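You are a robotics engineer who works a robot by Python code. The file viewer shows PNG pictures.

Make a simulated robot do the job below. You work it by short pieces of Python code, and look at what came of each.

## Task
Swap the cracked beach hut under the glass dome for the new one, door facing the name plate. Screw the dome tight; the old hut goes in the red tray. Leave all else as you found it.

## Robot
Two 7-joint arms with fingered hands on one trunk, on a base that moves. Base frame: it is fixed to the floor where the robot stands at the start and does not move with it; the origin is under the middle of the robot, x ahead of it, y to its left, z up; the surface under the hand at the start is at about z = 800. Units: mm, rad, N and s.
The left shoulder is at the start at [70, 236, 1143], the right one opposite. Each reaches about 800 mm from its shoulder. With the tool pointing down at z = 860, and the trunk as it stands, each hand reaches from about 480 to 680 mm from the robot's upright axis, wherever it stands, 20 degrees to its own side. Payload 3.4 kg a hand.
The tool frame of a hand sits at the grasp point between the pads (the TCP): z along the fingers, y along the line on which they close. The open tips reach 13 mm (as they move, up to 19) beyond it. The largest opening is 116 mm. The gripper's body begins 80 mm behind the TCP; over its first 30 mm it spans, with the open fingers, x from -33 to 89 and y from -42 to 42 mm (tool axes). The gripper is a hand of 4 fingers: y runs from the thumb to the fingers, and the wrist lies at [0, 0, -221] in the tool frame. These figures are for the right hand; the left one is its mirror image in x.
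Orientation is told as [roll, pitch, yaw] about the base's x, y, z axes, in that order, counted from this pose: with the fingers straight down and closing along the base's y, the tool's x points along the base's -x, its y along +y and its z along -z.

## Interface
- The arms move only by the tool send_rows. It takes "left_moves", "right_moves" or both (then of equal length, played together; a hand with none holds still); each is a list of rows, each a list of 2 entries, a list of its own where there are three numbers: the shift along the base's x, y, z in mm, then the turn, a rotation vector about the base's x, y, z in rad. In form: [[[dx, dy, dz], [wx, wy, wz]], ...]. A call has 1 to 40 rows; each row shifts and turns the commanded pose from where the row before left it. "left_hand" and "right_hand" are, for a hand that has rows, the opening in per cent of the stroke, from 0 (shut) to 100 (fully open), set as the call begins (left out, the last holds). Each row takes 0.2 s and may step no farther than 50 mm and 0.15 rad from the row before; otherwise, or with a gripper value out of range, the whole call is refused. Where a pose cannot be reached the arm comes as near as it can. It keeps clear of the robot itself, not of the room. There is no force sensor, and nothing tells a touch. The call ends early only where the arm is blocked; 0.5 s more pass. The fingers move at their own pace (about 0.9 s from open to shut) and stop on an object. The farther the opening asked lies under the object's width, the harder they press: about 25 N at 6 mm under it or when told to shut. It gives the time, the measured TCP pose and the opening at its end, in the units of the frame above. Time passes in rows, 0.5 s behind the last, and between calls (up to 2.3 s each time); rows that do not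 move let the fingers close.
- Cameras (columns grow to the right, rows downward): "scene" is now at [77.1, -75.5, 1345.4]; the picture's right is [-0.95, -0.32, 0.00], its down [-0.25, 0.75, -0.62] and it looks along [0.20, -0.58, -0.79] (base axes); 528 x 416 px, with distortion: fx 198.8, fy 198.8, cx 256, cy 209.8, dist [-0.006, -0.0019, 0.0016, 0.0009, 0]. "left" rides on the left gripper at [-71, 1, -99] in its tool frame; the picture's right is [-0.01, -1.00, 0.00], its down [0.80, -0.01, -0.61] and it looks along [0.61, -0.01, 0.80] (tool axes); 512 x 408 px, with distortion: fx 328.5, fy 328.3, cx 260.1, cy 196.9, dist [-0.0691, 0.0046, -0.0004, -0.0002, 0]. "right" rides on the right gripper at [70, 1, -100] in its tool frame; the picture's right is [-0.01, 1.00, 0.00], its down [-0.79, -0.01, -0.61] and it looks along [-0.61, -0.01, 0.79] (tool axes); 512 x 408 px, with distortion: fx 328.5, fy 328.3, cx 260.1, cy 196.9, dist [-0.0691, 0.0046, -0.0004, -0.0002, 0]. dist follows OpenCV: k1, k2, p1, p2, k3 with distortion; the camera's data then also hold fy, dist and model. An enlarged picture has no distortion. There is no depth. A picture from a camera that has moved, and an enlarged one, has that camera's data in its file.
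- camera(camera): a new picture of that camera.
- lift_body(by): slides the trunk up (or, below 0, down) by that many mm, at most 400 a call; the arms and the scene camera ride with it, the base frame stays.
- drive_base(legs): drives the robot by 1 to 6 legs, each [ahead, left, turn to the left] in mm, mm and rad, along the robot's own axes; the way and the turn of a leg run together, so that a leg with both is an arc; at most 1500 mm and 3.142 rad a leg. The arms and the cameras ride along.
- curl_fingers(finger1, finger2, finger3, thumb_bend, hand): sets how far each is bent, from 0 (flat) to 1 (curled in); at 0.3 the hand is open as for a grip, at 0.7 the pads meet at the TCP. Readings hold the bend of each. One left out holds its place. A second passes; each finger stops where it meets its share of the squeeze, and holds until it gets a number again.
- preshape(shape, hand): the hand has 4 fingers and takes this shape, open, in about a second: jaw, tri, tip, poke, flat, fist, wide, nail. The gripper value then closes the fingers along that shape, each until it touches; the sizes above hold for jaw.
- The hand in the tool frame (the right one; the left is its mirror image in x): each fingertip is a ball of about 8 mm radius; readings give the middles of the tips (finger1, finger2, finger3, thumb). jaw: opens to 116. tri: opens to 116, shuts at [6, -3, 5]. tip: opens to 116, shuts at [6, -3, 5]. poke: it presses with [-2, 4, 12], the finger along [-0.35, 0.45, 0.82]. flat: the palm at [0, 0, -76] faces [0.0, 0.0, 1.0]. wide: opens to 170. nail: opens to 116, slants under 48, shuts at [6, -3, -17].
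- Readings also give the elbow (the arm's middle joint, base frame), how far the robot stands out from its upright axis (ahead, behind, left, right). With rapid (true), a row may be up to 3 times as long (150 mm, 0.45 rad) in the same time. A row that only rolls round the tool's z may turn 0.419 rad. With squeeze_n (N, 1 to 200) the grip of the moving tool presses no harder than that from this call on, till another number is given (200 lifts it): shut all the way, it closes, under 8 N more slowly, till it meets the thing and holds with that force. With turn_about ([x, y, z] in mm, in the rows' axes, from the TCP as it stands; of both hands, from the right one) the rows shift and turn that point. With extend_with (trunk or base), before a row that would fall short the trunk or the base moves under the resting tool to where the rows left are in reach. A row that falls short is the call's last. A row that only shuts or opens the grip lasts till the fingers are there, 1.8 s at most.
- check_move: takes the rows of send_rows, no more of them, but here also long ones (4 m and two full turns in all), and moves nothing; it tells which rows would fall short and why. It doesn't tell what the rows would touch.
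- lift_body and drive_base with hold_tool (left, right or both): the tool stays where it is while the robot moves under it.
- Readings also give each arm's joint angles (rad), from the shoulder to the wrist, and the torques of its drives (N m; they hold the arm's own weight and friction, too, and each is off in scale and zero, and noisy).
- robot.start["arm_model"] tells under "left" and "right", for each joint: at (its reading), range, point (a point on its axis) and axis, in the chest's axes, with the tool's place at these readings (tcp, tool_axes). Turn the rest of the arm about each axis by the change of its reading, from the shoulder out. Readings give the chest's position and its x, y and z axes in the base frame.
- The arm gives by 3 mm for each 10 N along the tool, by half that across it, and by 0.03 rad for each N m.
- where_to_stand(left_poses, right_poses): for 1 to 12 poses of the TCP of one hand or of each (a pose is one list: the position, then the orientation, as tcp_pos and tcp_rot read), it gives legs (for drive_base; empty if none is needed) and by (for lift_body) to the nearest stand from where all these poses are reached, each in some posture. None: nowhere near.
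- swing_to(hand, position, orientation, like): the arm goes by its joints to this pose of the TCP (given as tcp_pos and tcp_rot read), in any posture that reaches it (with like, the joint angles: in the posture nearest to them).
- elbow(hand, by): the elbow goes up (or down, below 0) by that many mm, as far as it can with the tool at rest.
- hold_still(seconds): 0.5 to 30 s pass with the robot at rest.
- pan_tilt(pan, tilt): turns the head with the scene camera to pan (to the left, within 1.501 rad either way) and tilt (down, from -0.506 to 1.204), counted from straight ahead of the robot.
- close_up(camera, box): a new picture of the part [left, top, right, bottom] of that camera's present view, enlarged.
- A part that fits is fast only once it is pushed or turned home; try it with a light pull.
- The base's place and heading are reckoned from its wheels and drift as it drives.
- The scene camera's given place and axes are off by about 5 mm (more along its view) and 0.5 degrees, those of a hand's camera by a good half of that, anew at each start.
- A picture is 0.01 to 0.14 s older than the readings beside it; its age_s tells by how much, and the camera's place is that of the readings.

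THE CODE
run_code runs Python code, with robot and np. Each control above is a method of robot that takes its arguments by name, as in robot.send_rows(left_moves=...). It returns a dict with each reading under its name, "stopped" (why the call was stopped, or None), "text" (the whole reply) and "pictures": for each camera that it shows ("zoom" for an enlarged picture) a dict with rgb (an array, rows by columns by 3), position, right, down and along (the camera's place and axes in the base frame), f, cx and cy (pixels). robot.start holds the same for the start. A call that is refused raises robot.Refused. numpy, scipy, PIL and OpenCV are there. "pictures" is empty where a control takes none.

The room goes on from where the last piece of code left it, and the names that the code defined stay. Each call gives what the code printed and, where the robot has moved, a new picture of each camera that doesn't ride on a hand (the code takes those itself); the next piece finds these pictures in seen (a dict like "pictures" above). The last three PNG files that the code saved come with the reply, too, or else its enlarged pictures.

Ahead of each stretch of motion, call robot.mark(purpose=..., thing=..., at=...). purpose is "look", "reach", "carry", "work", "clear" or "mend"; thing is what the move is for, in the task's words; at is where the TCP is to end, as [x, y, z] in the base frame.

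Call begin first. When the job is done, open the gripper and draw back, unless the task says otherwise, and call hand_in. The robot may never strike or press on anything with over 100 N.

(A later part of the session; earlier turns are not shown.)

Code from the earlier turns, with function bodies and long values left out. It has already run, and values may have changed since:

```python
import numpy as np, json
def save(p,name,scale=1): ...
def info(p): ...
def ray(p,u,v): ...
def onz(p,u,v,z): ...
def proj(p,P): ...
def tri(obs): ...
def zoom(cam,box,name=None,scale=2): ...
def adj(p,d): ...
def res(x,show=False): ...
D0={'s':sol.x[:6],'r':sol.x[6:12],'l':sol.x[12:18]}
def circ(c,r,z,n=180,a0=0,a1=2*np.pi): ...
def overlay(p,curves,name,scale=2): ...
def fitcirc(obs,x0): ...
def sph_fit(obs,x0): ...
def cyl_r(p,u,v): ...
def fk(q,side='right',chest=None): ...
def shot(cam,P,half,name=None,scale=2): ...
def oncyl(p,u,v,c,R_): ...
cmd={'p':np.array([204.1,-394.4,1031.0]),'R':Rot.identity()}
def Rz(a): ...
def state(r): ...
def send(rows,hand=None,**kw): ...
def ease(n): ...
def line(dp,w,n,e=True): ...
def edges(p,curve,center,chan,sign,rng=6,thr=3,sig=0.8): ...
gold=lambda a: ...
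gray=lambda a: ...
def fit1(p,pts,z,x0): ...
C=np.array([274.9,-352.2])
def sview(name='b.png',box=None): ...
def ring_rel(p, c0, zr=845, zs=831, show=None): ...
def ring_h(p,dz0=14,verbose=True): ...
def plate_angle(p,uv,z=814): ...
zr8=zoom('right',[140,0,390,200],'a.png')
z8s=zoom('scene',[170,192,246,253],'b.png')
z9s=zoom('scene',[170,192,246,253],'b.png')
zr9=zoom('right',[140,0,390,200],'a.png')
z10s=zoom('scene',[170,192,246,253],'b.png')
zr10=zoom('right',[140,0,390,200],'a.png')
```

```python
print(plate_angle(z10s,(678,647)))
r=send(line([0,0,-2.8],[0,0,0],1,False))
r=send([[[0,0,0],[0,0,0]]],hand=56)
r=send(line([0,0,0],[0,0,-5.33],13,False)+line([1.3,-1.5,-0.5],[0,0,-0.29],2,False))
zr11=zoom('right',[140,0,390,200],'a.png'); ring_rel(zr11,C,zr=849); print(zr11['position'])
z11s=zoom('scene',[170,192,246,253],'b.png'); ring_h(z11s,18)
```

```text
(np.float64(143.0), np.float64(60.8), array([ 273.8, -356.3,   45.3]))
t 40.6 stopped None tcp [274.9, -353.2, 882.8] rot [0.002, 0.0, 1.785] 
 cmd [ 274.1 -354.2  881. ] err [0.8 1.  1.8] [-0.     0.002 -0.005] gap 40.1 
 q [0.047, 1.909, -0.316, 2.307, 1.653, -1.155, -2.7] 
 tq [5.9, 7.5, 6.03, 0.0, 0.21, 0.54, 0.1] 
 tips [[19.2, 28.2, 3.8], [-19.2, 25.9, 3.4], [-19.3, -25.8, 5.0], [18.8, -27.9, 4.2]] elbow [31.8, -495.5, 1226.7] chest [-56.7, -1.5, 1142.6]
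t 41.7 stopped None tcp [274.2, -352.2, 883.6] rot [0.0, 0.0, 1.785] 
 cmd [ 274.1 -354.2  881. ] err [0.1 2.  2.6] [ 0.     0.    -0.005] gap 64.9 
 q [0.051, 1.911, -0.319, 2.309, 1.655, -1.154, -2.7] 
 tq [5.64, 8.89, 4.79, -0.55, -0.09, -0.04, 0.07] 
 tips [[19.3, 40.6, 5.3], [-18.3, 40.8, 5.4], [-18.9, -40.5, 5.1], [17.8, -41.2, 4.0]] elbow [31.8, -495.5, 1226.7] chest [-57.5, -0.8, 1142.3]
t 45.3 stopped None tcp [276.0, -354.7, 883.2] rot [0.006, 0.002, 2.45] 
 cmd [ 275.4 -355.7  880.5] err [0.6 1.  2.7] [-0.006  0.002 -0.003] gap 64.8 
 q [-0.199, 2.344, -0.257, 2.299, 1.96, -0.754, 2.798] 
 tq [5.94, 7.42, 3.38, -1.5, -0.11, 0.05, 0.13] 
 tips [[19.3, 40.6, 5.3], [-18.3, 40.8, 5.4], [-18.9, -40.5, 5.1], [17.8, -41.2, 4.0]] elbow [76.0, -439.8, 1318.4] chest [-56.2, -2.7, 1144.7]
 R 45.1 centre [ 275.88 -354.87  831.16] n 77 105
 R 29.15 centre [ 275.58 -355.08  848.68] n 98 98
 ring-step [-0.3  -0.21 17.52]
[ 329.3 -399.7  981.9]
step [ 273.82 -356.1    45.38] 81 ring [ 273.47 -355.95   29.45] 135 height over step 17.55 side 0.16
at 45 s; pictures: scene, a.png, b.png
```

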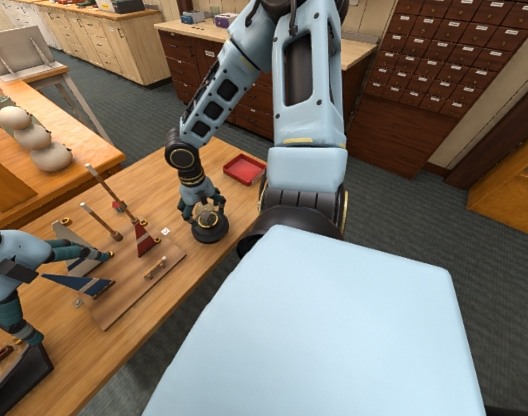

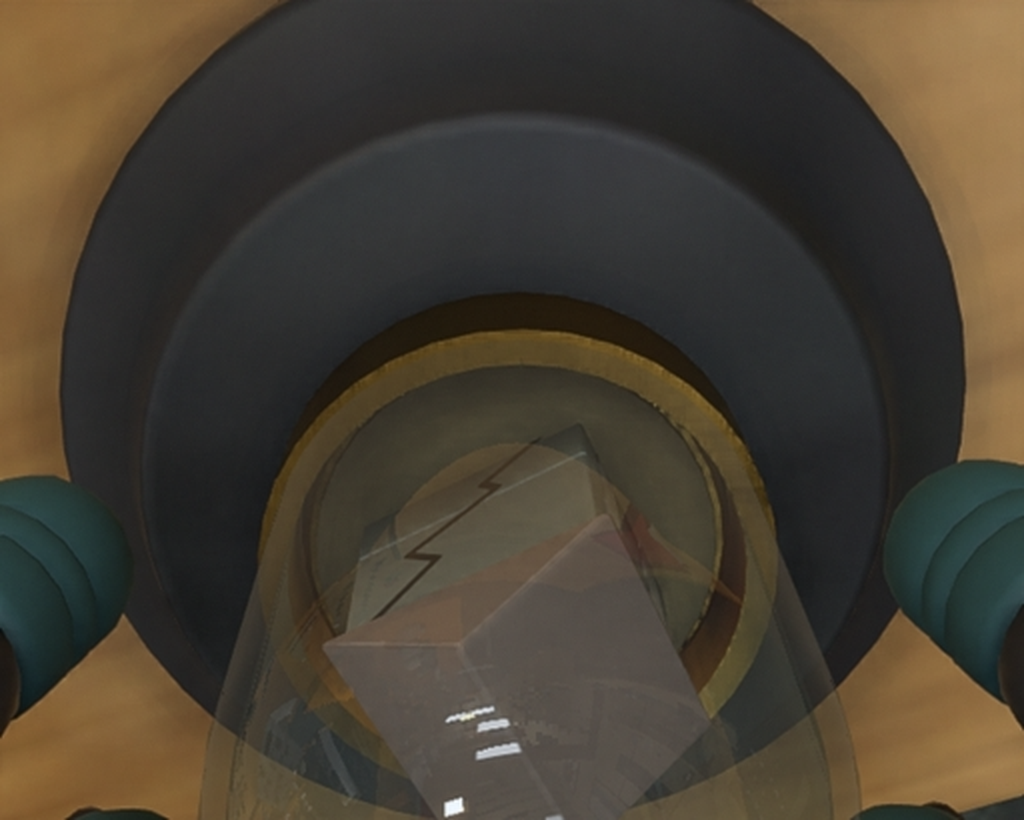

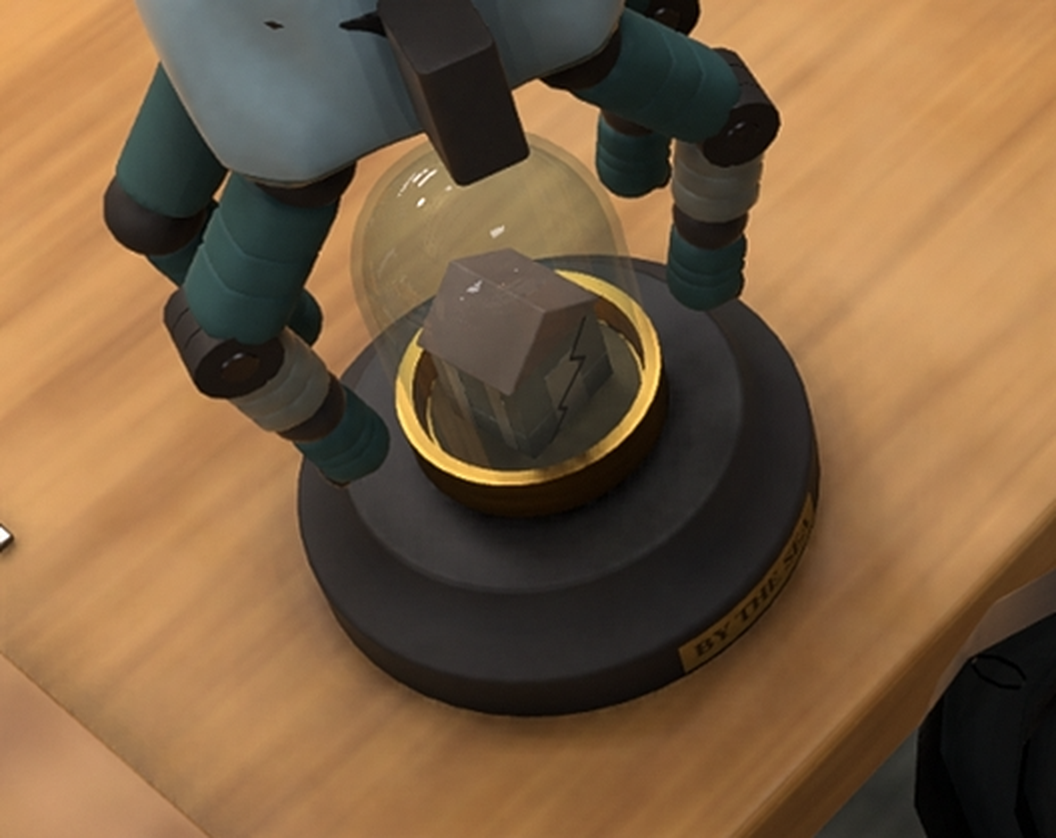

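```python
r=send([[[0,0,0],[0,0,0]]],hand=0,squeeze_n=22)
r=send(line([0,0,1.1],[0,0,2.8],19,False))
z12s=zoom('scene',[170,192,246,253],'b.png'); ring_h(z12s,19)
zr12=zoom('right',[140,0,390,200],'a.png'); ring_rel(zr12,C,zr=850)
```

```text
t 47.4 stopped None tcp [276.5, -353.5, 882.6] rot [0.009, 0.0, 2.454] 
 cmd [ 275.4 -355.7  880.5] err [1.1 2.2 2.1] [-0.007  0.006  0.001] gap 39.4 
 q [-0.204, 2.342, -0.253, 2.299, 1.96, -0.757, 2.796] 
 tq [6.53, 6.78, 3.81, -2.06, -0.09, 0.06, 0.09] 
 tips [[19.3, 29.0, 4.7], [-19.2, 28.9, 4.5], [-18.9, -26.2, 3.0], [19.1, -25.2, 3.6]] elbow [76.0, -439.8, 1318.4] chest [-56.0, -2.9, 1144.7]
t 51.9 stopped None tcp [275.2, -355.6, 883.6] rot [0.0, 0.005, -1.033] 
 cmd [ 275.4 -355.7  881.6] err [-0.2  0.1  2. ] [ 0.004  0.003 -0.003] gap 39.2 
 q [-0.03, 2.019, -0.281, 2.297, 1.737, -1.054, 0.084] 
 tq [7.09, 7.65, 6.59, -1.81, -0.34, 1.07, 0.05] 
 tips [[19.1, 29.2, 3.9], [-19.2, 28.9, 4.5], [-18.9, -26.2, 3.0], [19.1, -25.2, 3.6]] elbow [42.4, -487.1, 1252.0] chest [-57.5, -3.3, 1143.2]
step [ 273.7  -356.21   45.2 ] 73 ring [ 274.86 -356.52   29.43] 81 height over step 20.3 side 0.66
 R 45.1 centre [ 274.17 -354.6   832.2 ] n 73 106
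 R 29.15 centre [ 274.7  -355.24  850.92] n 91 110
 ring-step [ 0.53 -0.63 18.72]
at 52 s; pictures: scene, b.png, a.png
```

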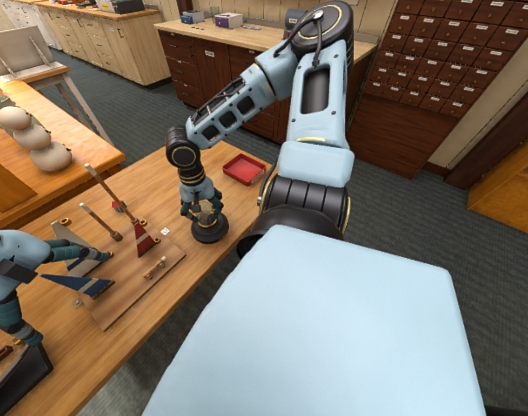

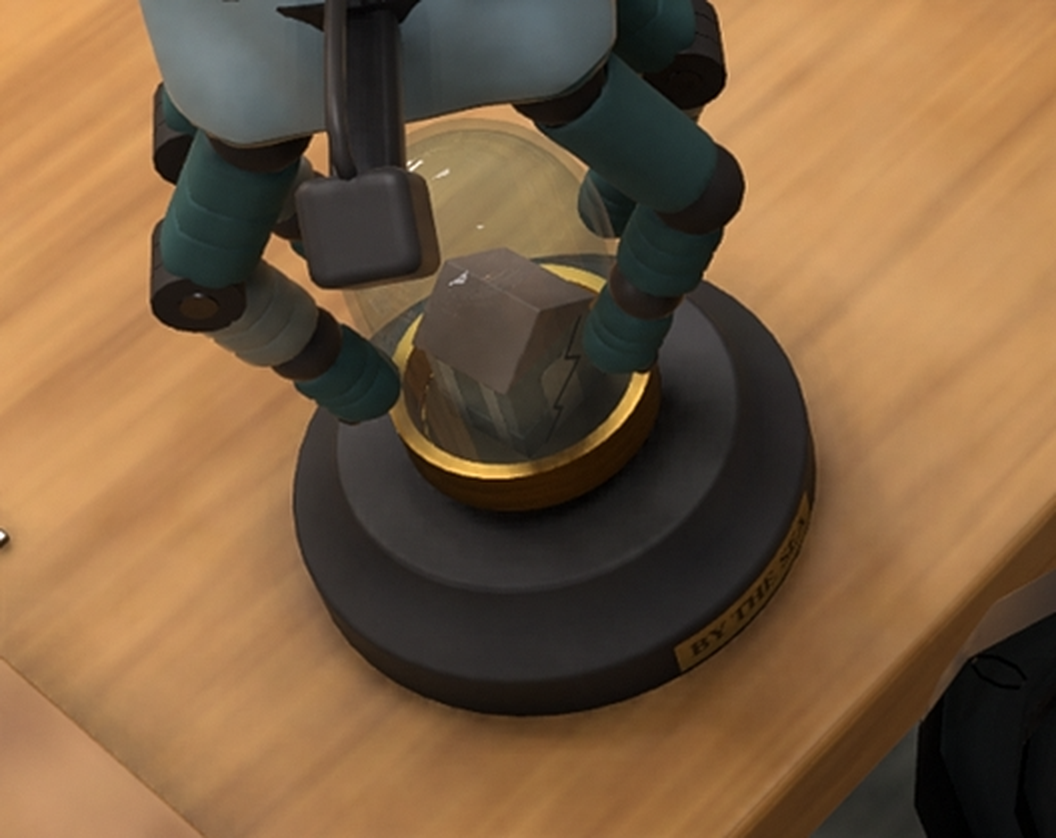

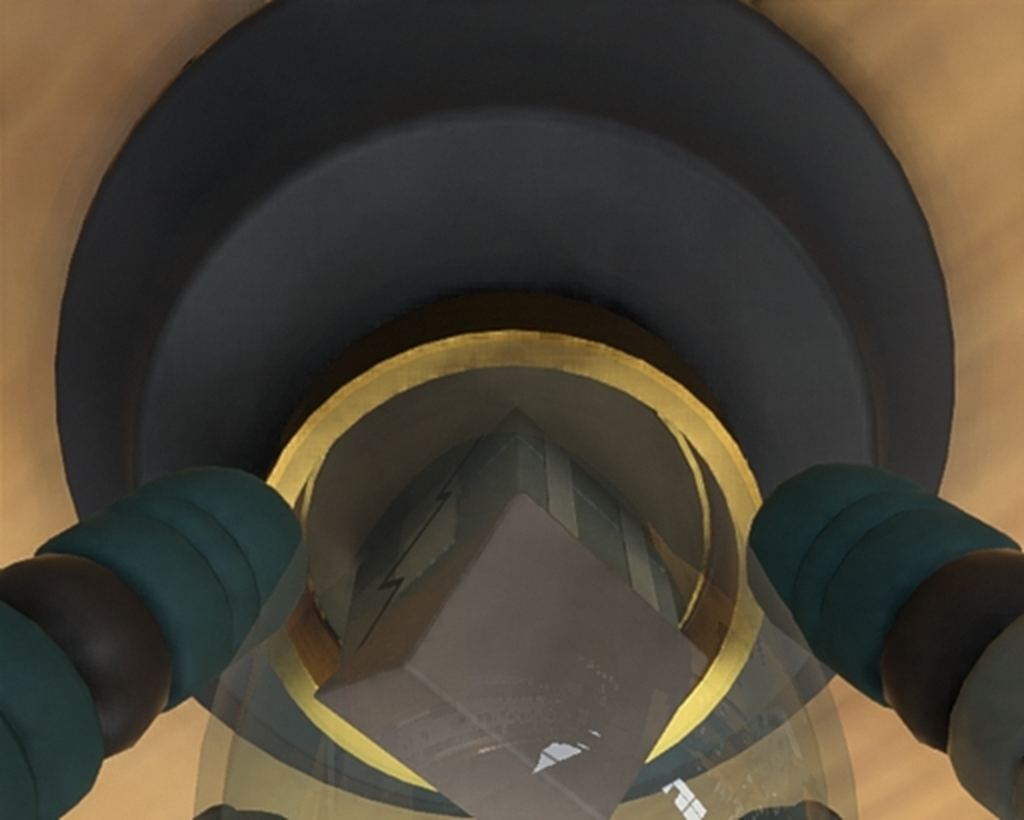

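```python
robot.mark(purpose="carry",thing="glass dome",at=[380,-490,845])
r=send(line([-0.5,0.5,4],[0,0,0],2,False))
z13s=zoom('scene',[170,192,246,253],'b.png'); ring_h(z13s,23)
zr13=zoom('right',[140,0,390,200],'a.png'); ring_rel(zr13,C,zr=854)
```

```text
t 53.0 stopped None tcp [276.2, -354.6, 889.1] rot [0.001, 0.005, -1.031] 
 cmd [ 274.9 -355.2  885.6] err [1.3 0.6 3.5] [ 0.005  0.002 -0.001] gap 39.2 
 q [-0.005, 2.028, -0.29, 2.304, 1.751, -1.056, 0.08] 
 tq [5.3, 7.85, 5.08, -1.18, -0.11, -0.08, 0.14] 
 tips [[19.1, 29.2, 3.9], [-19.2, 28.9, 4.5], [-18.9, -26.2, 3.0], [19.1, -25.2, 3.6]] elbow [38.5, -484.6, 1255.6] chest [-56.2, -2.5, 1142.1]
step [ 273.64 -356.13   45.24] 77 ring [ 275.77 -355.49   29.44] 87 height over step 24.22 side 2.01
 R 45.1 centre [ 273.9  -354.78  829.57] n 13 31
 R 29.15 centre [ 275.24 -353.22  851.66] n 15 35
 ring-step [ 1.34  1.56 22.08]
at 53 s; pictures: scene, b.png, a.png
```

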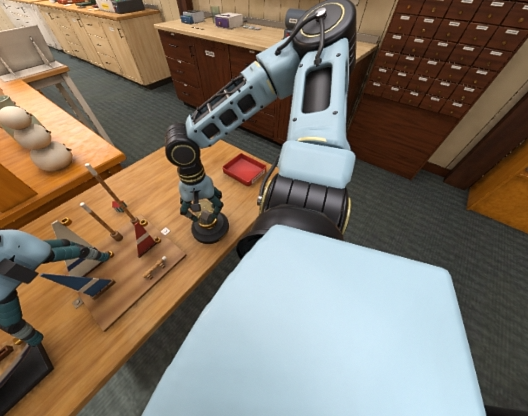

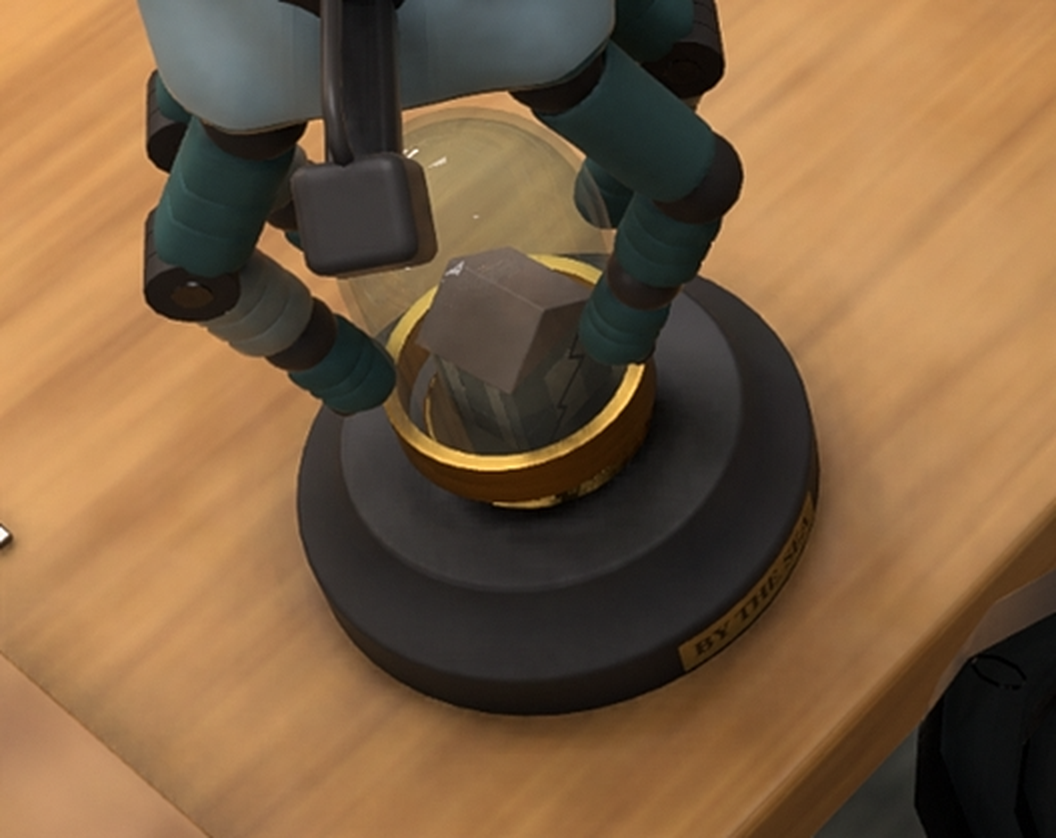

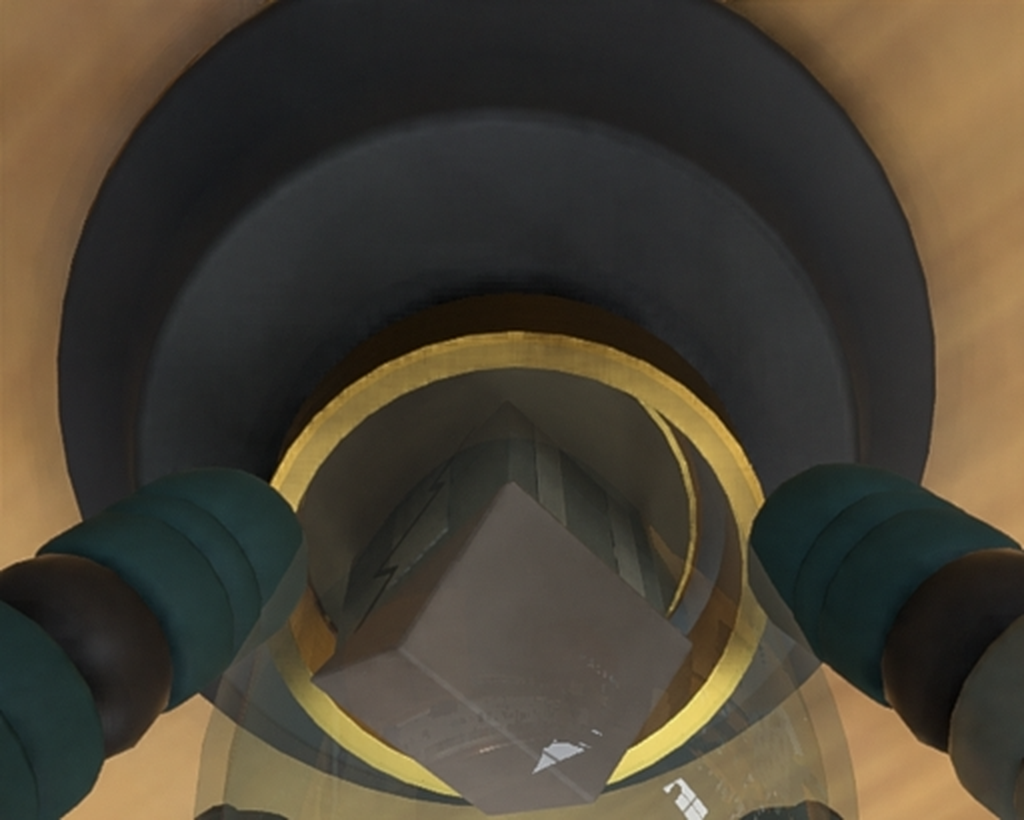

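```python
q=adj(z13s,D0['s']); 
# ring height from its front edges
cR=np.array([275.5,-355.0])
print(oncyl(q,512/2,472/2,cR,29.3),oncyl(q,515/2,503/2,cR,29.3))
from scipy.interpolate import PchipInterpolator
def path(wps,Rend=None,step=30,wstep=0.14,rot_span=(0,1),nmin=2,smooth=12):
    # smooth path through way points (corners rounded), eased at both ends; turn spread over rot_span of the rows
    P=np.array([cmd['p']]+[np.array(w,float) for w in wps]); s=np.r_[0,np.cumsum(np.linalg.norm(np.diff(P,axis=0),axis=1))]
    L=s[-1]; ss=np.linspace(0,L,int(L*2)+2); Q=np.stack([np.interp(ss,s,P[:,i]) for i in range(3)],1)
    if len(wps)>1 and smooth:
        k=int(smooth*2*4); Qp=np.vstack([2*Q[0]-Q[1:k+1][::-1],Q,2*Q[-1]-Q[-k-1:-1][::-1]]); m=(len(Qp)-len(Q))//2
        from scipy.ndimage import gaussian_filter1d
        Q=gaussian_filter1d(Qp,smooth*2,axis=0,mode='nearest')[m:m+len(Q)]; Q[0]=P[0]; Q[-1]=P[-1]
    w=np.zeros(3) if Rend is None else (Rend if isinstance(Rend,np.ndarray) else (Rend*cmd['R'].inv()).as_rotvec())
    n=max(nmin,int(np.ceil(1.5*L/step)),int(np.ceil(np.linalg.norm(w)/wstep/(rot_span[1]-rot_span[0])))+(rot_span!=(0,1)))
    t=np.linspace(0,1,n+1); u=t*t*(3-2*t); X=np.stack([np.interp(u*L,ss,Q[:,i]) for i in range(3)],1)
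    f=np.clip((t-rot_span[0])/(rot_span[1]-rot_span[0]),0,1)
    return [[X[i+1]-X[i],w*(f[i+1]-f[i])] for i in range(n)]
def chk(rows): print(len(rows),robot.check_move(right_moves=[[[float(x) for x in a],[float(x) for x in b]] for a,b in rows])['text'].split('\n')[0][:500])
cmd['p']=np.array([275.8,-354.8,888.5])
rows=path([[273.8,-355.6,896],[273.8,-355.6,955],[370,-490,930],[370,-490,852]],np.array([0,0,-0.4]),step=32,rot_span=(0.35,0.85),smooth=8)
print(np.round(cmd['p']+np.cumsum([a for a,b in rows],0),1)); chk(rows)
```

```text
(array([ 262.3, -328.8,  853.3]), np.float64(116.8)) (array([ 263.8, -328.1,  841.3]), np.float64(113.5))
[[ 275.1 -355.1  892.4]
 [ 274.  -355.5  903.4]
 [ 273.8 -355.6  920.6]
 [ 273.9 -355.8  942.7]
 [ 282.  -367.   952.7]
 [ 298.6 -390.2  948.6]
 [ 316.2 -414.8  944. ]
 [ 334.1 -439.8  939.3]
 [ 351.7 -464.4  934.8]
 [ 367.2 -486.1  928.8]
 [ 370.  -490.   906.7]
 [ 370.  -490.   884.4]
 [ 370.  -490.   867.2]
 [ 370.  -490.   856. ]
 [ 370.  -490.   852. ]]
15 every row is in reach
at 53 s; pictures: scene
```

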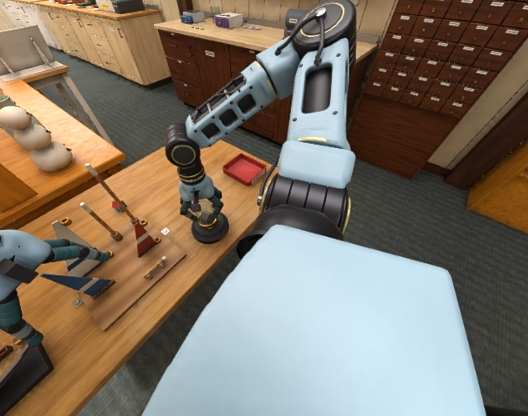

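```python
rows=path([[273.8,-355.6,896],[273.8,-355.6,964],[370,-490,930],[370,-490,846]],np.array([0,0,-0.4]),step=26,rot_span=(0.38,0.8),smooth=8)
r=send(rows)
f14s,z14s=shot('scene',[320,-420,830],45,'b.png'); f14r=robot.camera(camera='right')['pictures']['right']; save(f14r,'a.png',2)
z14b=zoom('scene',[188,202,232,237],'c.png')
```

```text
t 57.5 stopped None tcp [369.1, -488.2, 846.9] rot [-0.002, 0.006, -1.433] 
 cmd [ 370. -490.  846.] err [-0.9  1.8  0.9] [ 0.006  0.003 -0.003] gap 39.2 
 q [-0.63, 1.988, 0.105, 1.609, 1.941, -1.025, -0.047] 
 tq [8.38, 8.18, 4.78, -1.13, 0.04, 0.02, 0.12] 
 tips [[19.1, 29.2, 3.9], [-19.2, 28.9, 4.5], [-18.9, -26.2, 3.0], [19.1, -25.2, 3.6]] elbow [99.6, -485.4, 1217.6] chest [-55.7, -2.8, 1144.4]
at 57 s; pictures: scene, b.png, a.png, c.png
```

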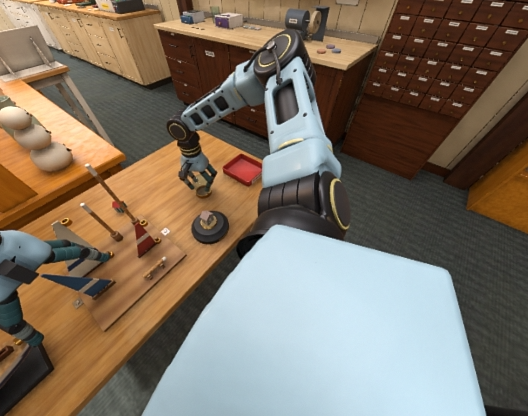

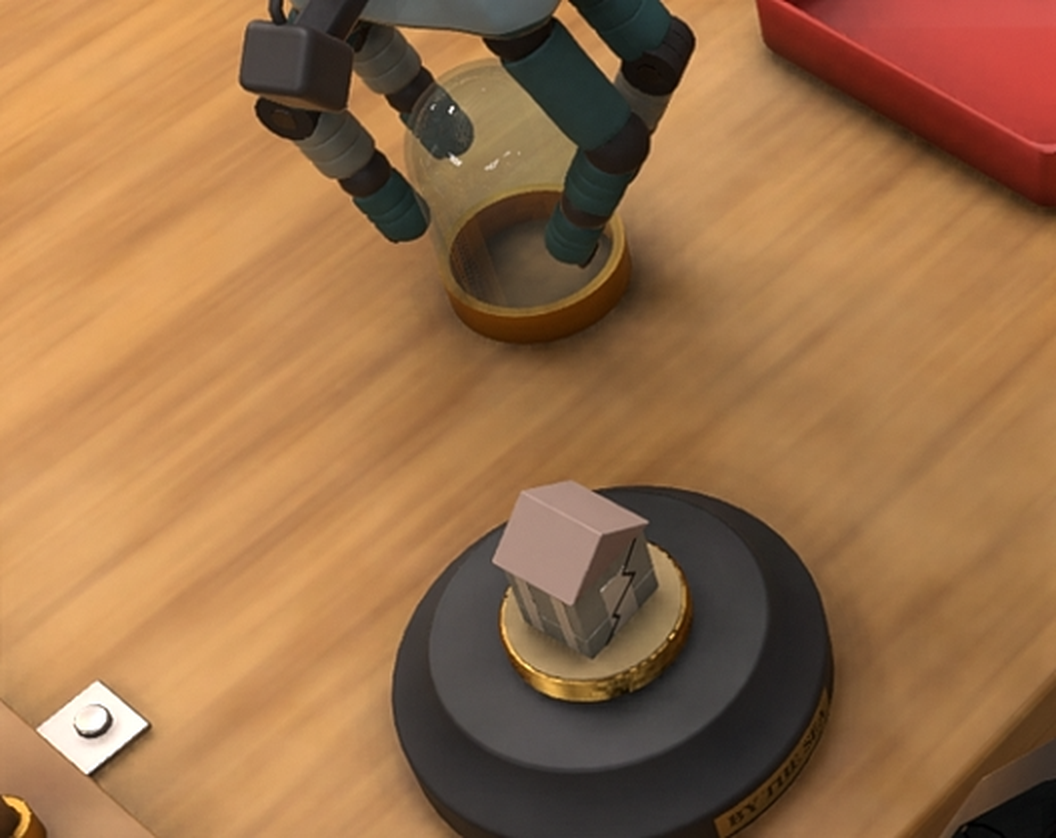

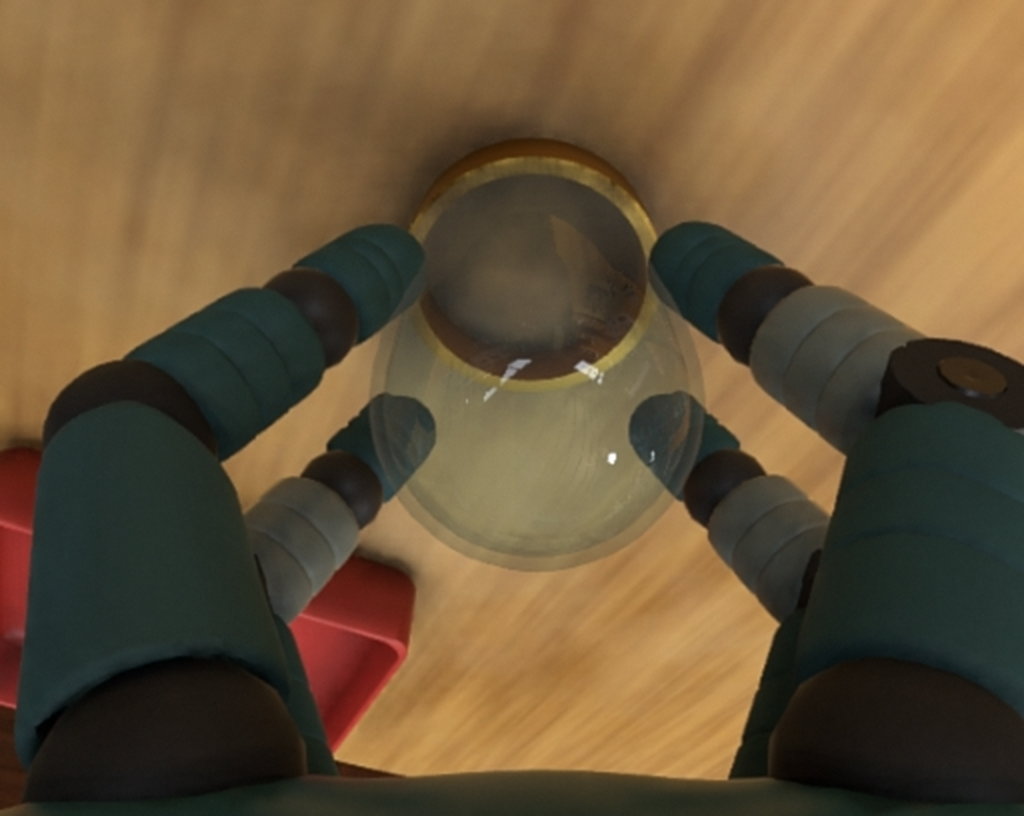

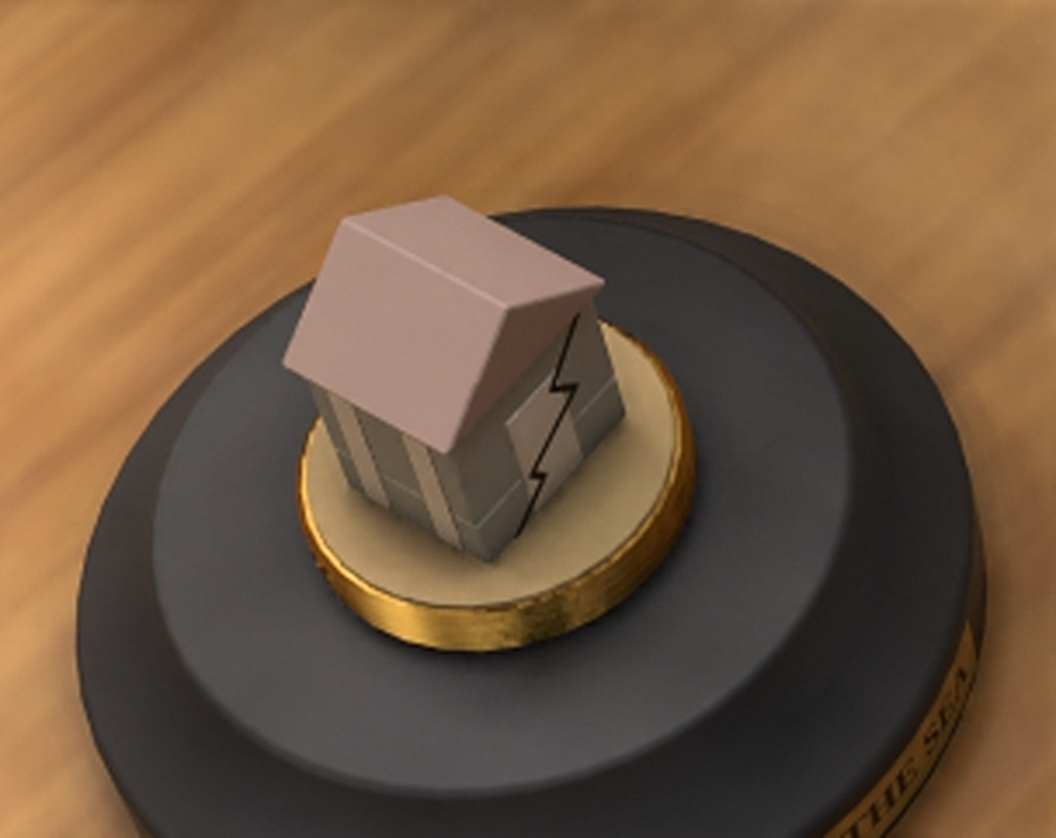

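```python
zr14=zoom('right',[140,0,390,200]); q=adj(zr14,D0['r']); x=np.r_[369,-489,29.15]
for it in range(3):
    pts=edges(q,circ(x[:2],x[2],812,160),np.r_[x[:2],812],lambda a:a[...,1],-1,rng=[10,4,3][it],thr=3); x,f=fit1(q,pts,812,x)
o=np.array(q['position']); print(x,(abs(f)<.2).sum(),o+(np.r_[x[:2],812]-o)*29.15/x[2], o)
overlay(q,[circ(x[:2],x[2],812),circ(x[:2],29.15,800)],'a.png')
q=adj(z14b,D0['s'])
H=[onz(q,u/2,v/2,z) for u,v,z in [(508,308,881),(344,220,881),(447,453,869),(604,283,869),(283,364,869),(445,196,869),(492,564,841),(625,414,841)]]
print(np.round(H,1)); print(np.degrees(np.arctan2(*(H[0]-H[1])[1::-1])),np.degrees(np.arctan2(*(H[2]-H[3])[1::-1])), np.mean(H[2:6],0))
q=adj(z14s,D0['s']); print([onz(q,u/2,v/2,800).round(1) for u,v in [(528,343),(470,325),(600,318),(631,275)]], fitcirc([(q,[(528,343),(470,325),(600,318),(631,275)])],[369,-489,29,800]))
```

```text
[ 368.40245124 -490.00612555   29.43294776] 78 [ 368.29729103 -489.34195147  813.27177148] [ 357.46341761 -420.91704248  944.29291529]
[[ 261.2 -353.5  881. ]
 [ 286.6 -359.3  881. ]
 [ 264.4 -338.6  869. ]
 [ 257.7 -368.2  869. ]
 [ 290.  -344.2  869. ]
 [ 283.1 -374.3  869. ]
 [ 265.3 -340.6  841. ]
 [ 259.5 -367.2  841. ]]
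167.16478485937094 77.1824759970074 [ 273.79811767 -356.30234764  869.        ]
[array([ 358.7, -462.9,  800. ]), array([ 379.7, -463.8,  800. ]), array([ 341.9, -479.6,  800. ]), array([ 340.9, -499.5,  800. ])] (array([  21.63,  -70.27,    0.  , 1347.58]), np.float64(0.0))
at 57 s; pictures: a.png
```

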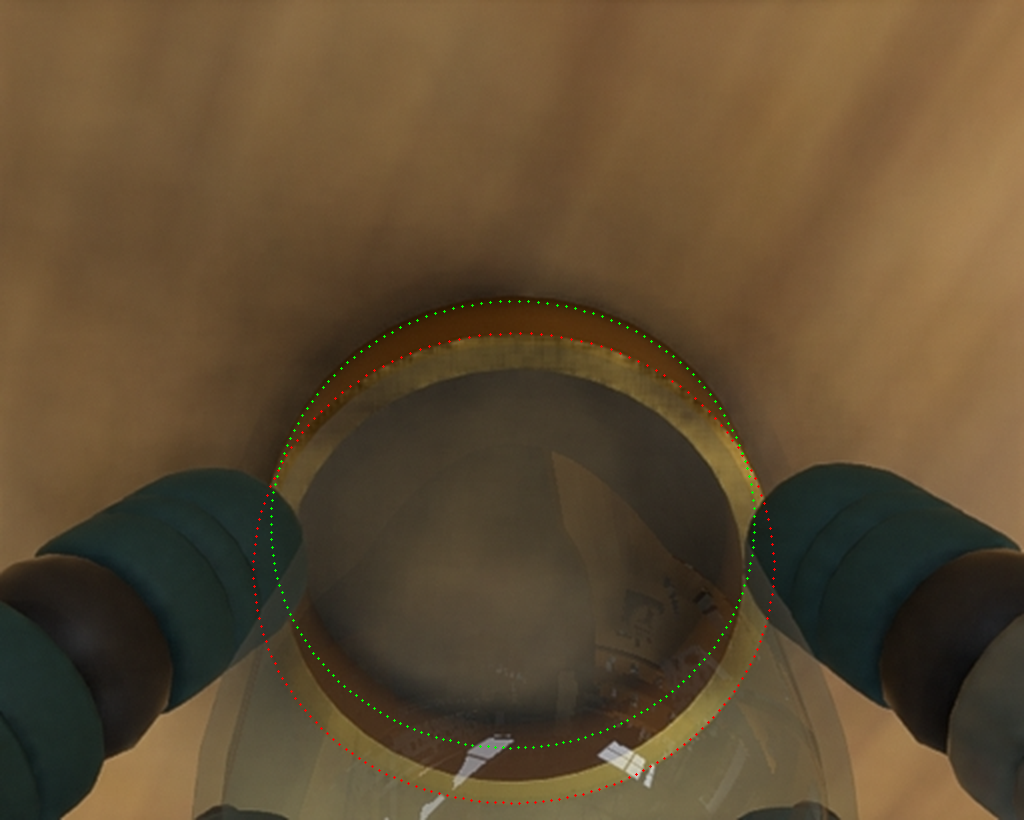

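```python
r=send([[[0,0,-1.2],[0,0,0]]])
robot.mark(purpose="clear",thing="glass dome",at=[370,-490,915])
r=send([[[0,0,0],[0,0,0]]],hand=58)
DOME=np.array([368.5,-489.5])
rows=path([[370,-490,925],[320,-420,935]],np.array([0,0,-0.18]),step=36,rot_span=(0.3,1),smooth=8)
r=send(rows)
robot.mark(purpose="reach",thing="cracked beach hut",at=[274,-356,864])
r=robot.preshape(shape="tip",hand="right"); state(r); print(r['right_bend'])
f15r=robot.camera(camera='right')['pictures']['right']; save(f15r,'a.png',2)
f15s,z15s=shot('scene',[320,-420,900],50,'b.png')
```

```text
t 58.4 stopped None tcp [369.0, -488.2, 846.7] rot [0.0, 0.004, -1.433] 
 cmd [ 370.  -490.   844.8] err [-1.   1.8  1.9] [ 0.004  0.001 -0.003] gap 39.3 
 q [-0.632, 1.986, 0.106, 1.607, 1.941, -1.023, -0.049] 
 tq [6.98, 7.96, 4.53, -1.7, -0.08, 0.05, 0.06] 
 tips [[19.1, 29.2, 3.9], [-18.3, 28.5, 4.5], [-18.9, -26.2, 3.0], [19.1, -25.2, 3.6]] elbow [99.6, -485.4, 1217.6] chest [-57.1, -1.0, 1144.0]
t 59.5 stopped None tcp [368.4, -489.7, 845.2] rot [-0.002, 0.006, -1.433] 
 cmd [ 370.  -490.   844.8] err [-1.6  0.3  0.4] [ 0.006  0.003 -0.003] gap 67.8 
 q [-0.639, 1.986, 0.11, 1.606, 1.943, -1.021, -0.051] 
 tq [7.79, 8.85, 5.14, -1.82, 0.02, 0.01, 0.05] 
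 tips [[19.3, 42.1, 5.7], [-19.3, 42.4, 4.0], [-18.8, -41.4, 4.7], [19.2, -42.2, 5.0]] elbow [97.8, -484.9, 1217.3] chest [-56.8, -1.3, 1143.9]
t 61.5 stopped None tcp [319.5, -419.3, 935.5] rot [0.005, 0.003, -1.612] 
 cmd [ 320. -420.  935.] err [-0.5  0.7  0.5] [ 0.003 -0.005 -0.002] gap 67.2 
 q [-0.002, 2.082, -0.241, 2.023, 1.96, -1.15, 0.351] 
 tq [6.46, 9.28, 5.15, -1.59, 0.04, -0.09, 0.12] 
 tips [[19.3, 42.1, 5.7], [-18.3, 41.8, 3.8], [-18.8, -41.4, 4.7], [19.2, -42.2, 5.0]] elbow [38.2, -476.9, 1271.6] chest [-56.6, -1.7, 1142.7]
t 62.4 stopped None tcp [319.4, -419.1, 935.5] rot [0.004, 0.005, -1.612] 
 cmd [ 320. -420.  935.] err [-0.6  0.9  0.5] [ 0.005 -0.004 -0.002] gap 114.3 
 q [-0.002, 2.08, -0.239, 2.023, 1.962, -1.152, 0.349] 
 tq [6.02, 9.13, 5.14, -1.72, -0.02, -0.02, 0.09] 
 tips [[18.8, 64.6, 6.0], [-18.7, 65.3, 4.8], [-19.0, -64.4, 4.9], [17.5, -66.2, 4.1]] elbow [37.8, -477.1, 1272.0] chest [-56.7, -1.7, 1142.7]
[0.31, 0.31, 0.31, 0.31]
at 62 s; pictures: scene, a.png, b.png
```

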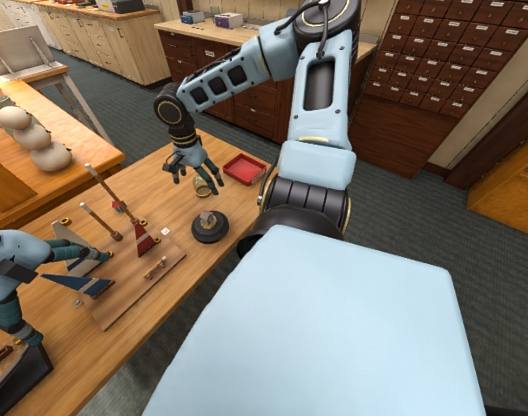

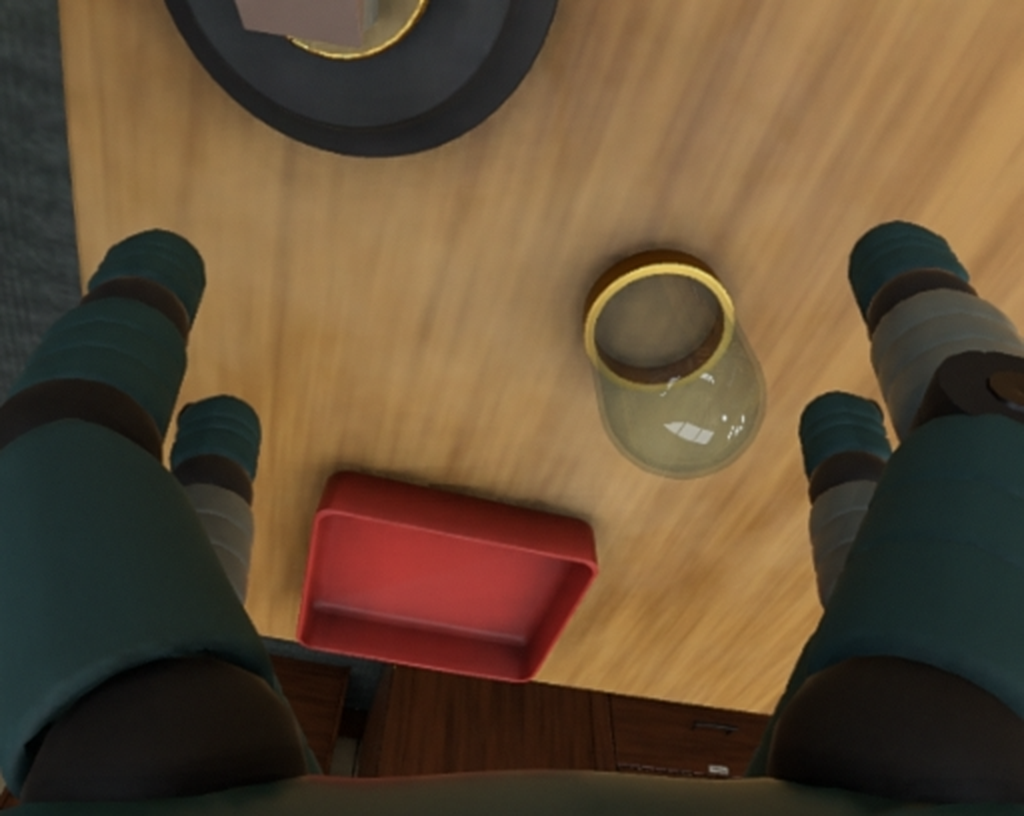

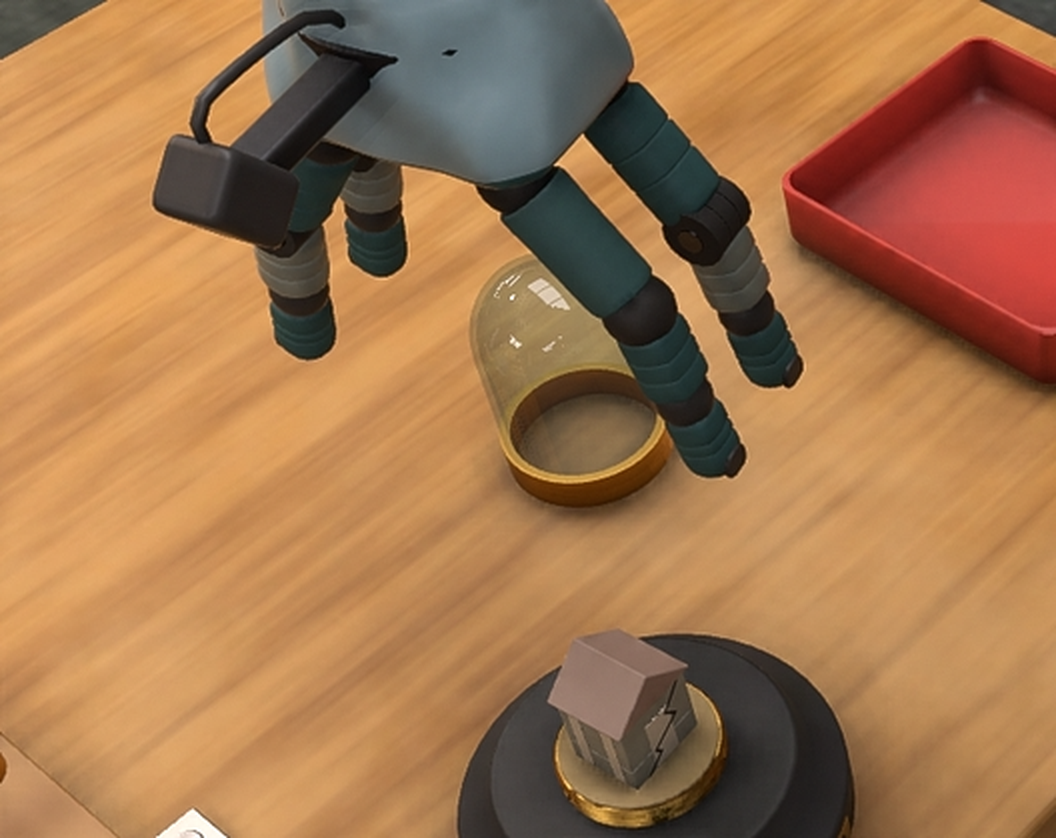

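```python
HUT=np.array([273.8,-356.0]); psi=np.radians(-102.8)
def tcp_for(P,R,off): # TCP so that tool-frame point off lies at P
    M=R.as_matrix()@np.diag([-1,1,-1]); return np.array(P)-M@np.array(off,float)
rows=path([tcp_for(np.r_[HUT,900],Rz(psi),[6,-2,5])],Rz(psi),step=30)
r=send(rows,hand=34); print(r['right_bend'])
f16r=robot.camera(camera='right')['pictures']['right']; save(f16r,'a.png',2)
f16s,z16s=shot('scene',[274,-356,890],38,'b.png')
```

```text
t 64.7 stopped None tcp [273.9, -362.3, 904.7] rot [0.0, 0.005, -1.795] 
 cmd [ 274.4 -362.3  905. ] err [-0.5 -0.  -0.3] [ 0.005 -0.001 -0.001] gap 39.0 
 q [0.019, 2.162, -0.323, 2.3, 1.88, -0.977, 0.754] 
 tq [4.86, 8.23, 4.54, -1.25, -0.05, 0.07, 0.08] 
 tips [[19.1, 28.2, 5.4], [-19.1, 27.6, 5.5], [-19.4, -28.1, 4.8], [18.0, -28.9, 4.5]] elbow [34.2, -466.4, 1291.1] chest [-56.7, -1.0, 1144.4]
[0.56, 0.56, 0.56, 0.57]
at 65 s; pictures: scene, a.png, b.png
```

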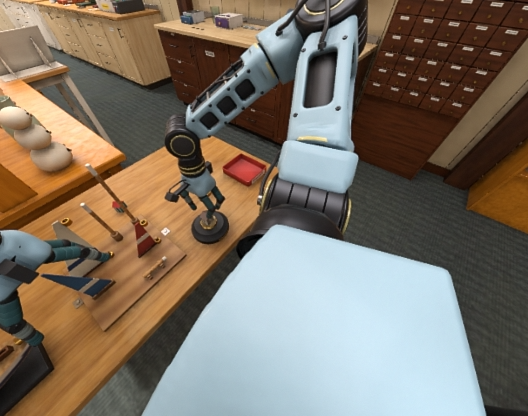

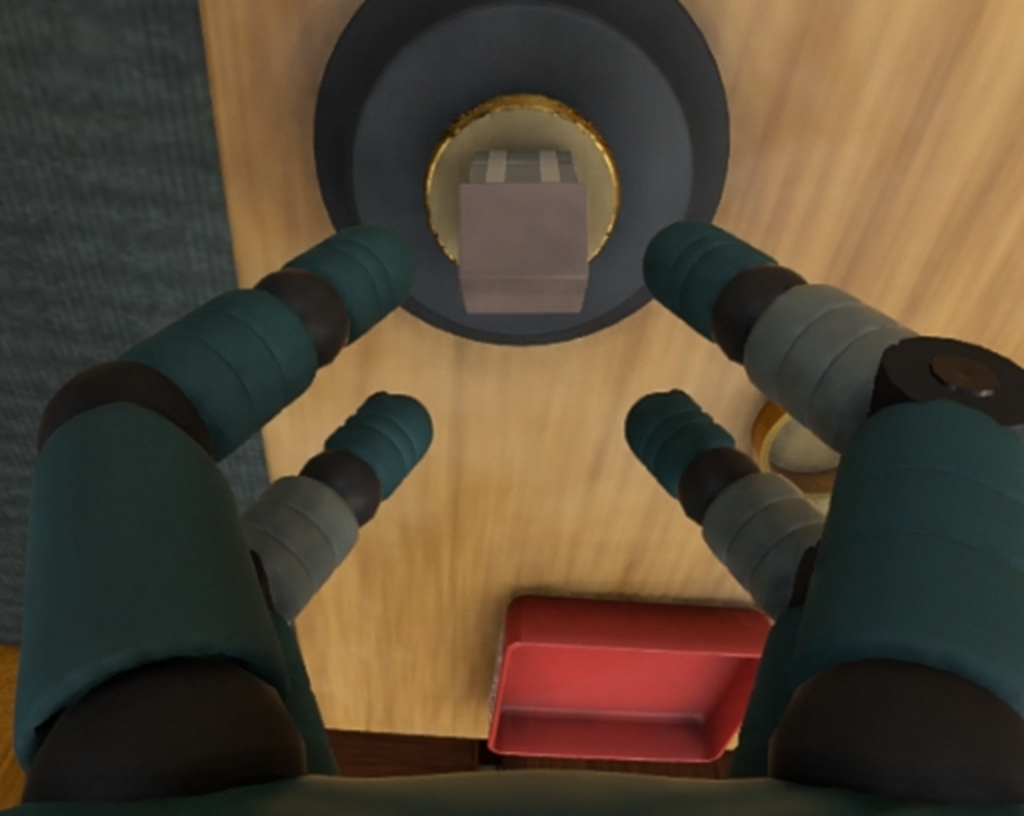

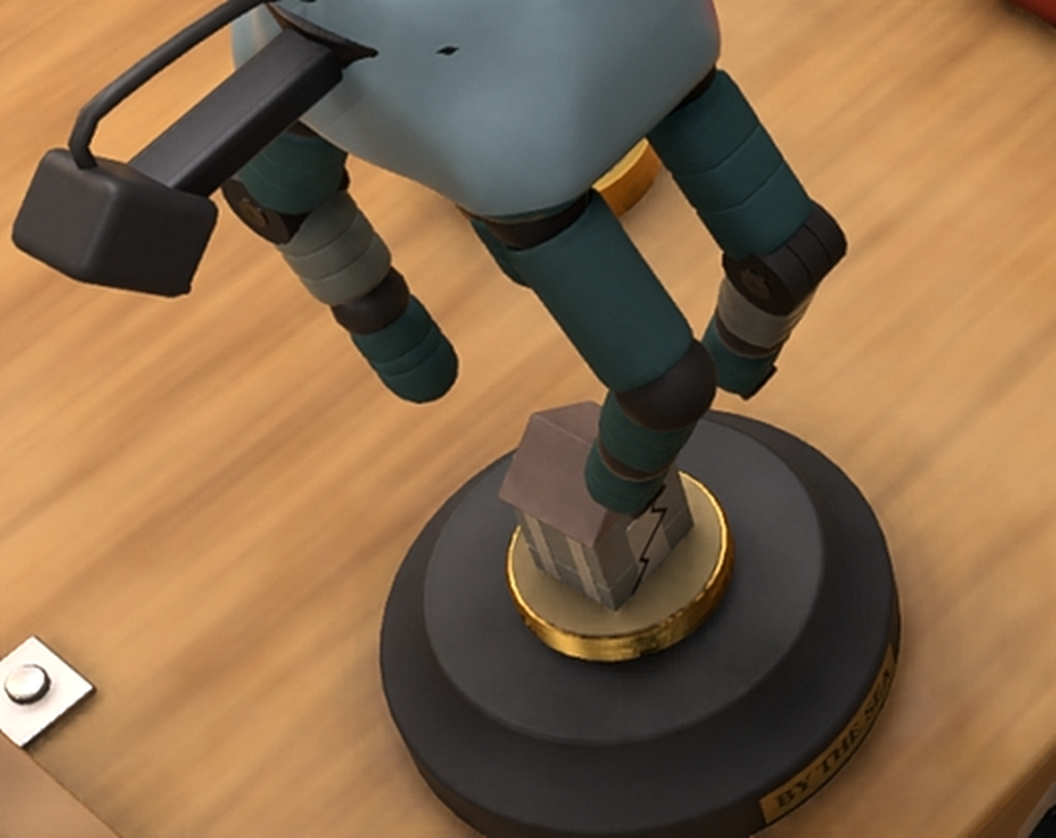

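```python
zr16=zoom('right',[195,35,330,170],'a.png'); print(info(zr16))
zs_u=zoom('scene',[120,260,260,416],'b.png')
```

```text
{'position': array([ 289.7, -294.2, 1004.1]), 'right': array([ 9.728e-01, -2.318e-01,  2.000e-04]), 'down': array([-0.1851, -0.7764,  0.6025]), 'along': array([-0.1395, -0.5862, -0.7981]), 'f': 972.4, 'cx': 248.5, 'cy': 489.1, 'age_s': 0.028, 'rgb': (410, 512, 3)}
at 65 s; pictures: a.png, b.png
```

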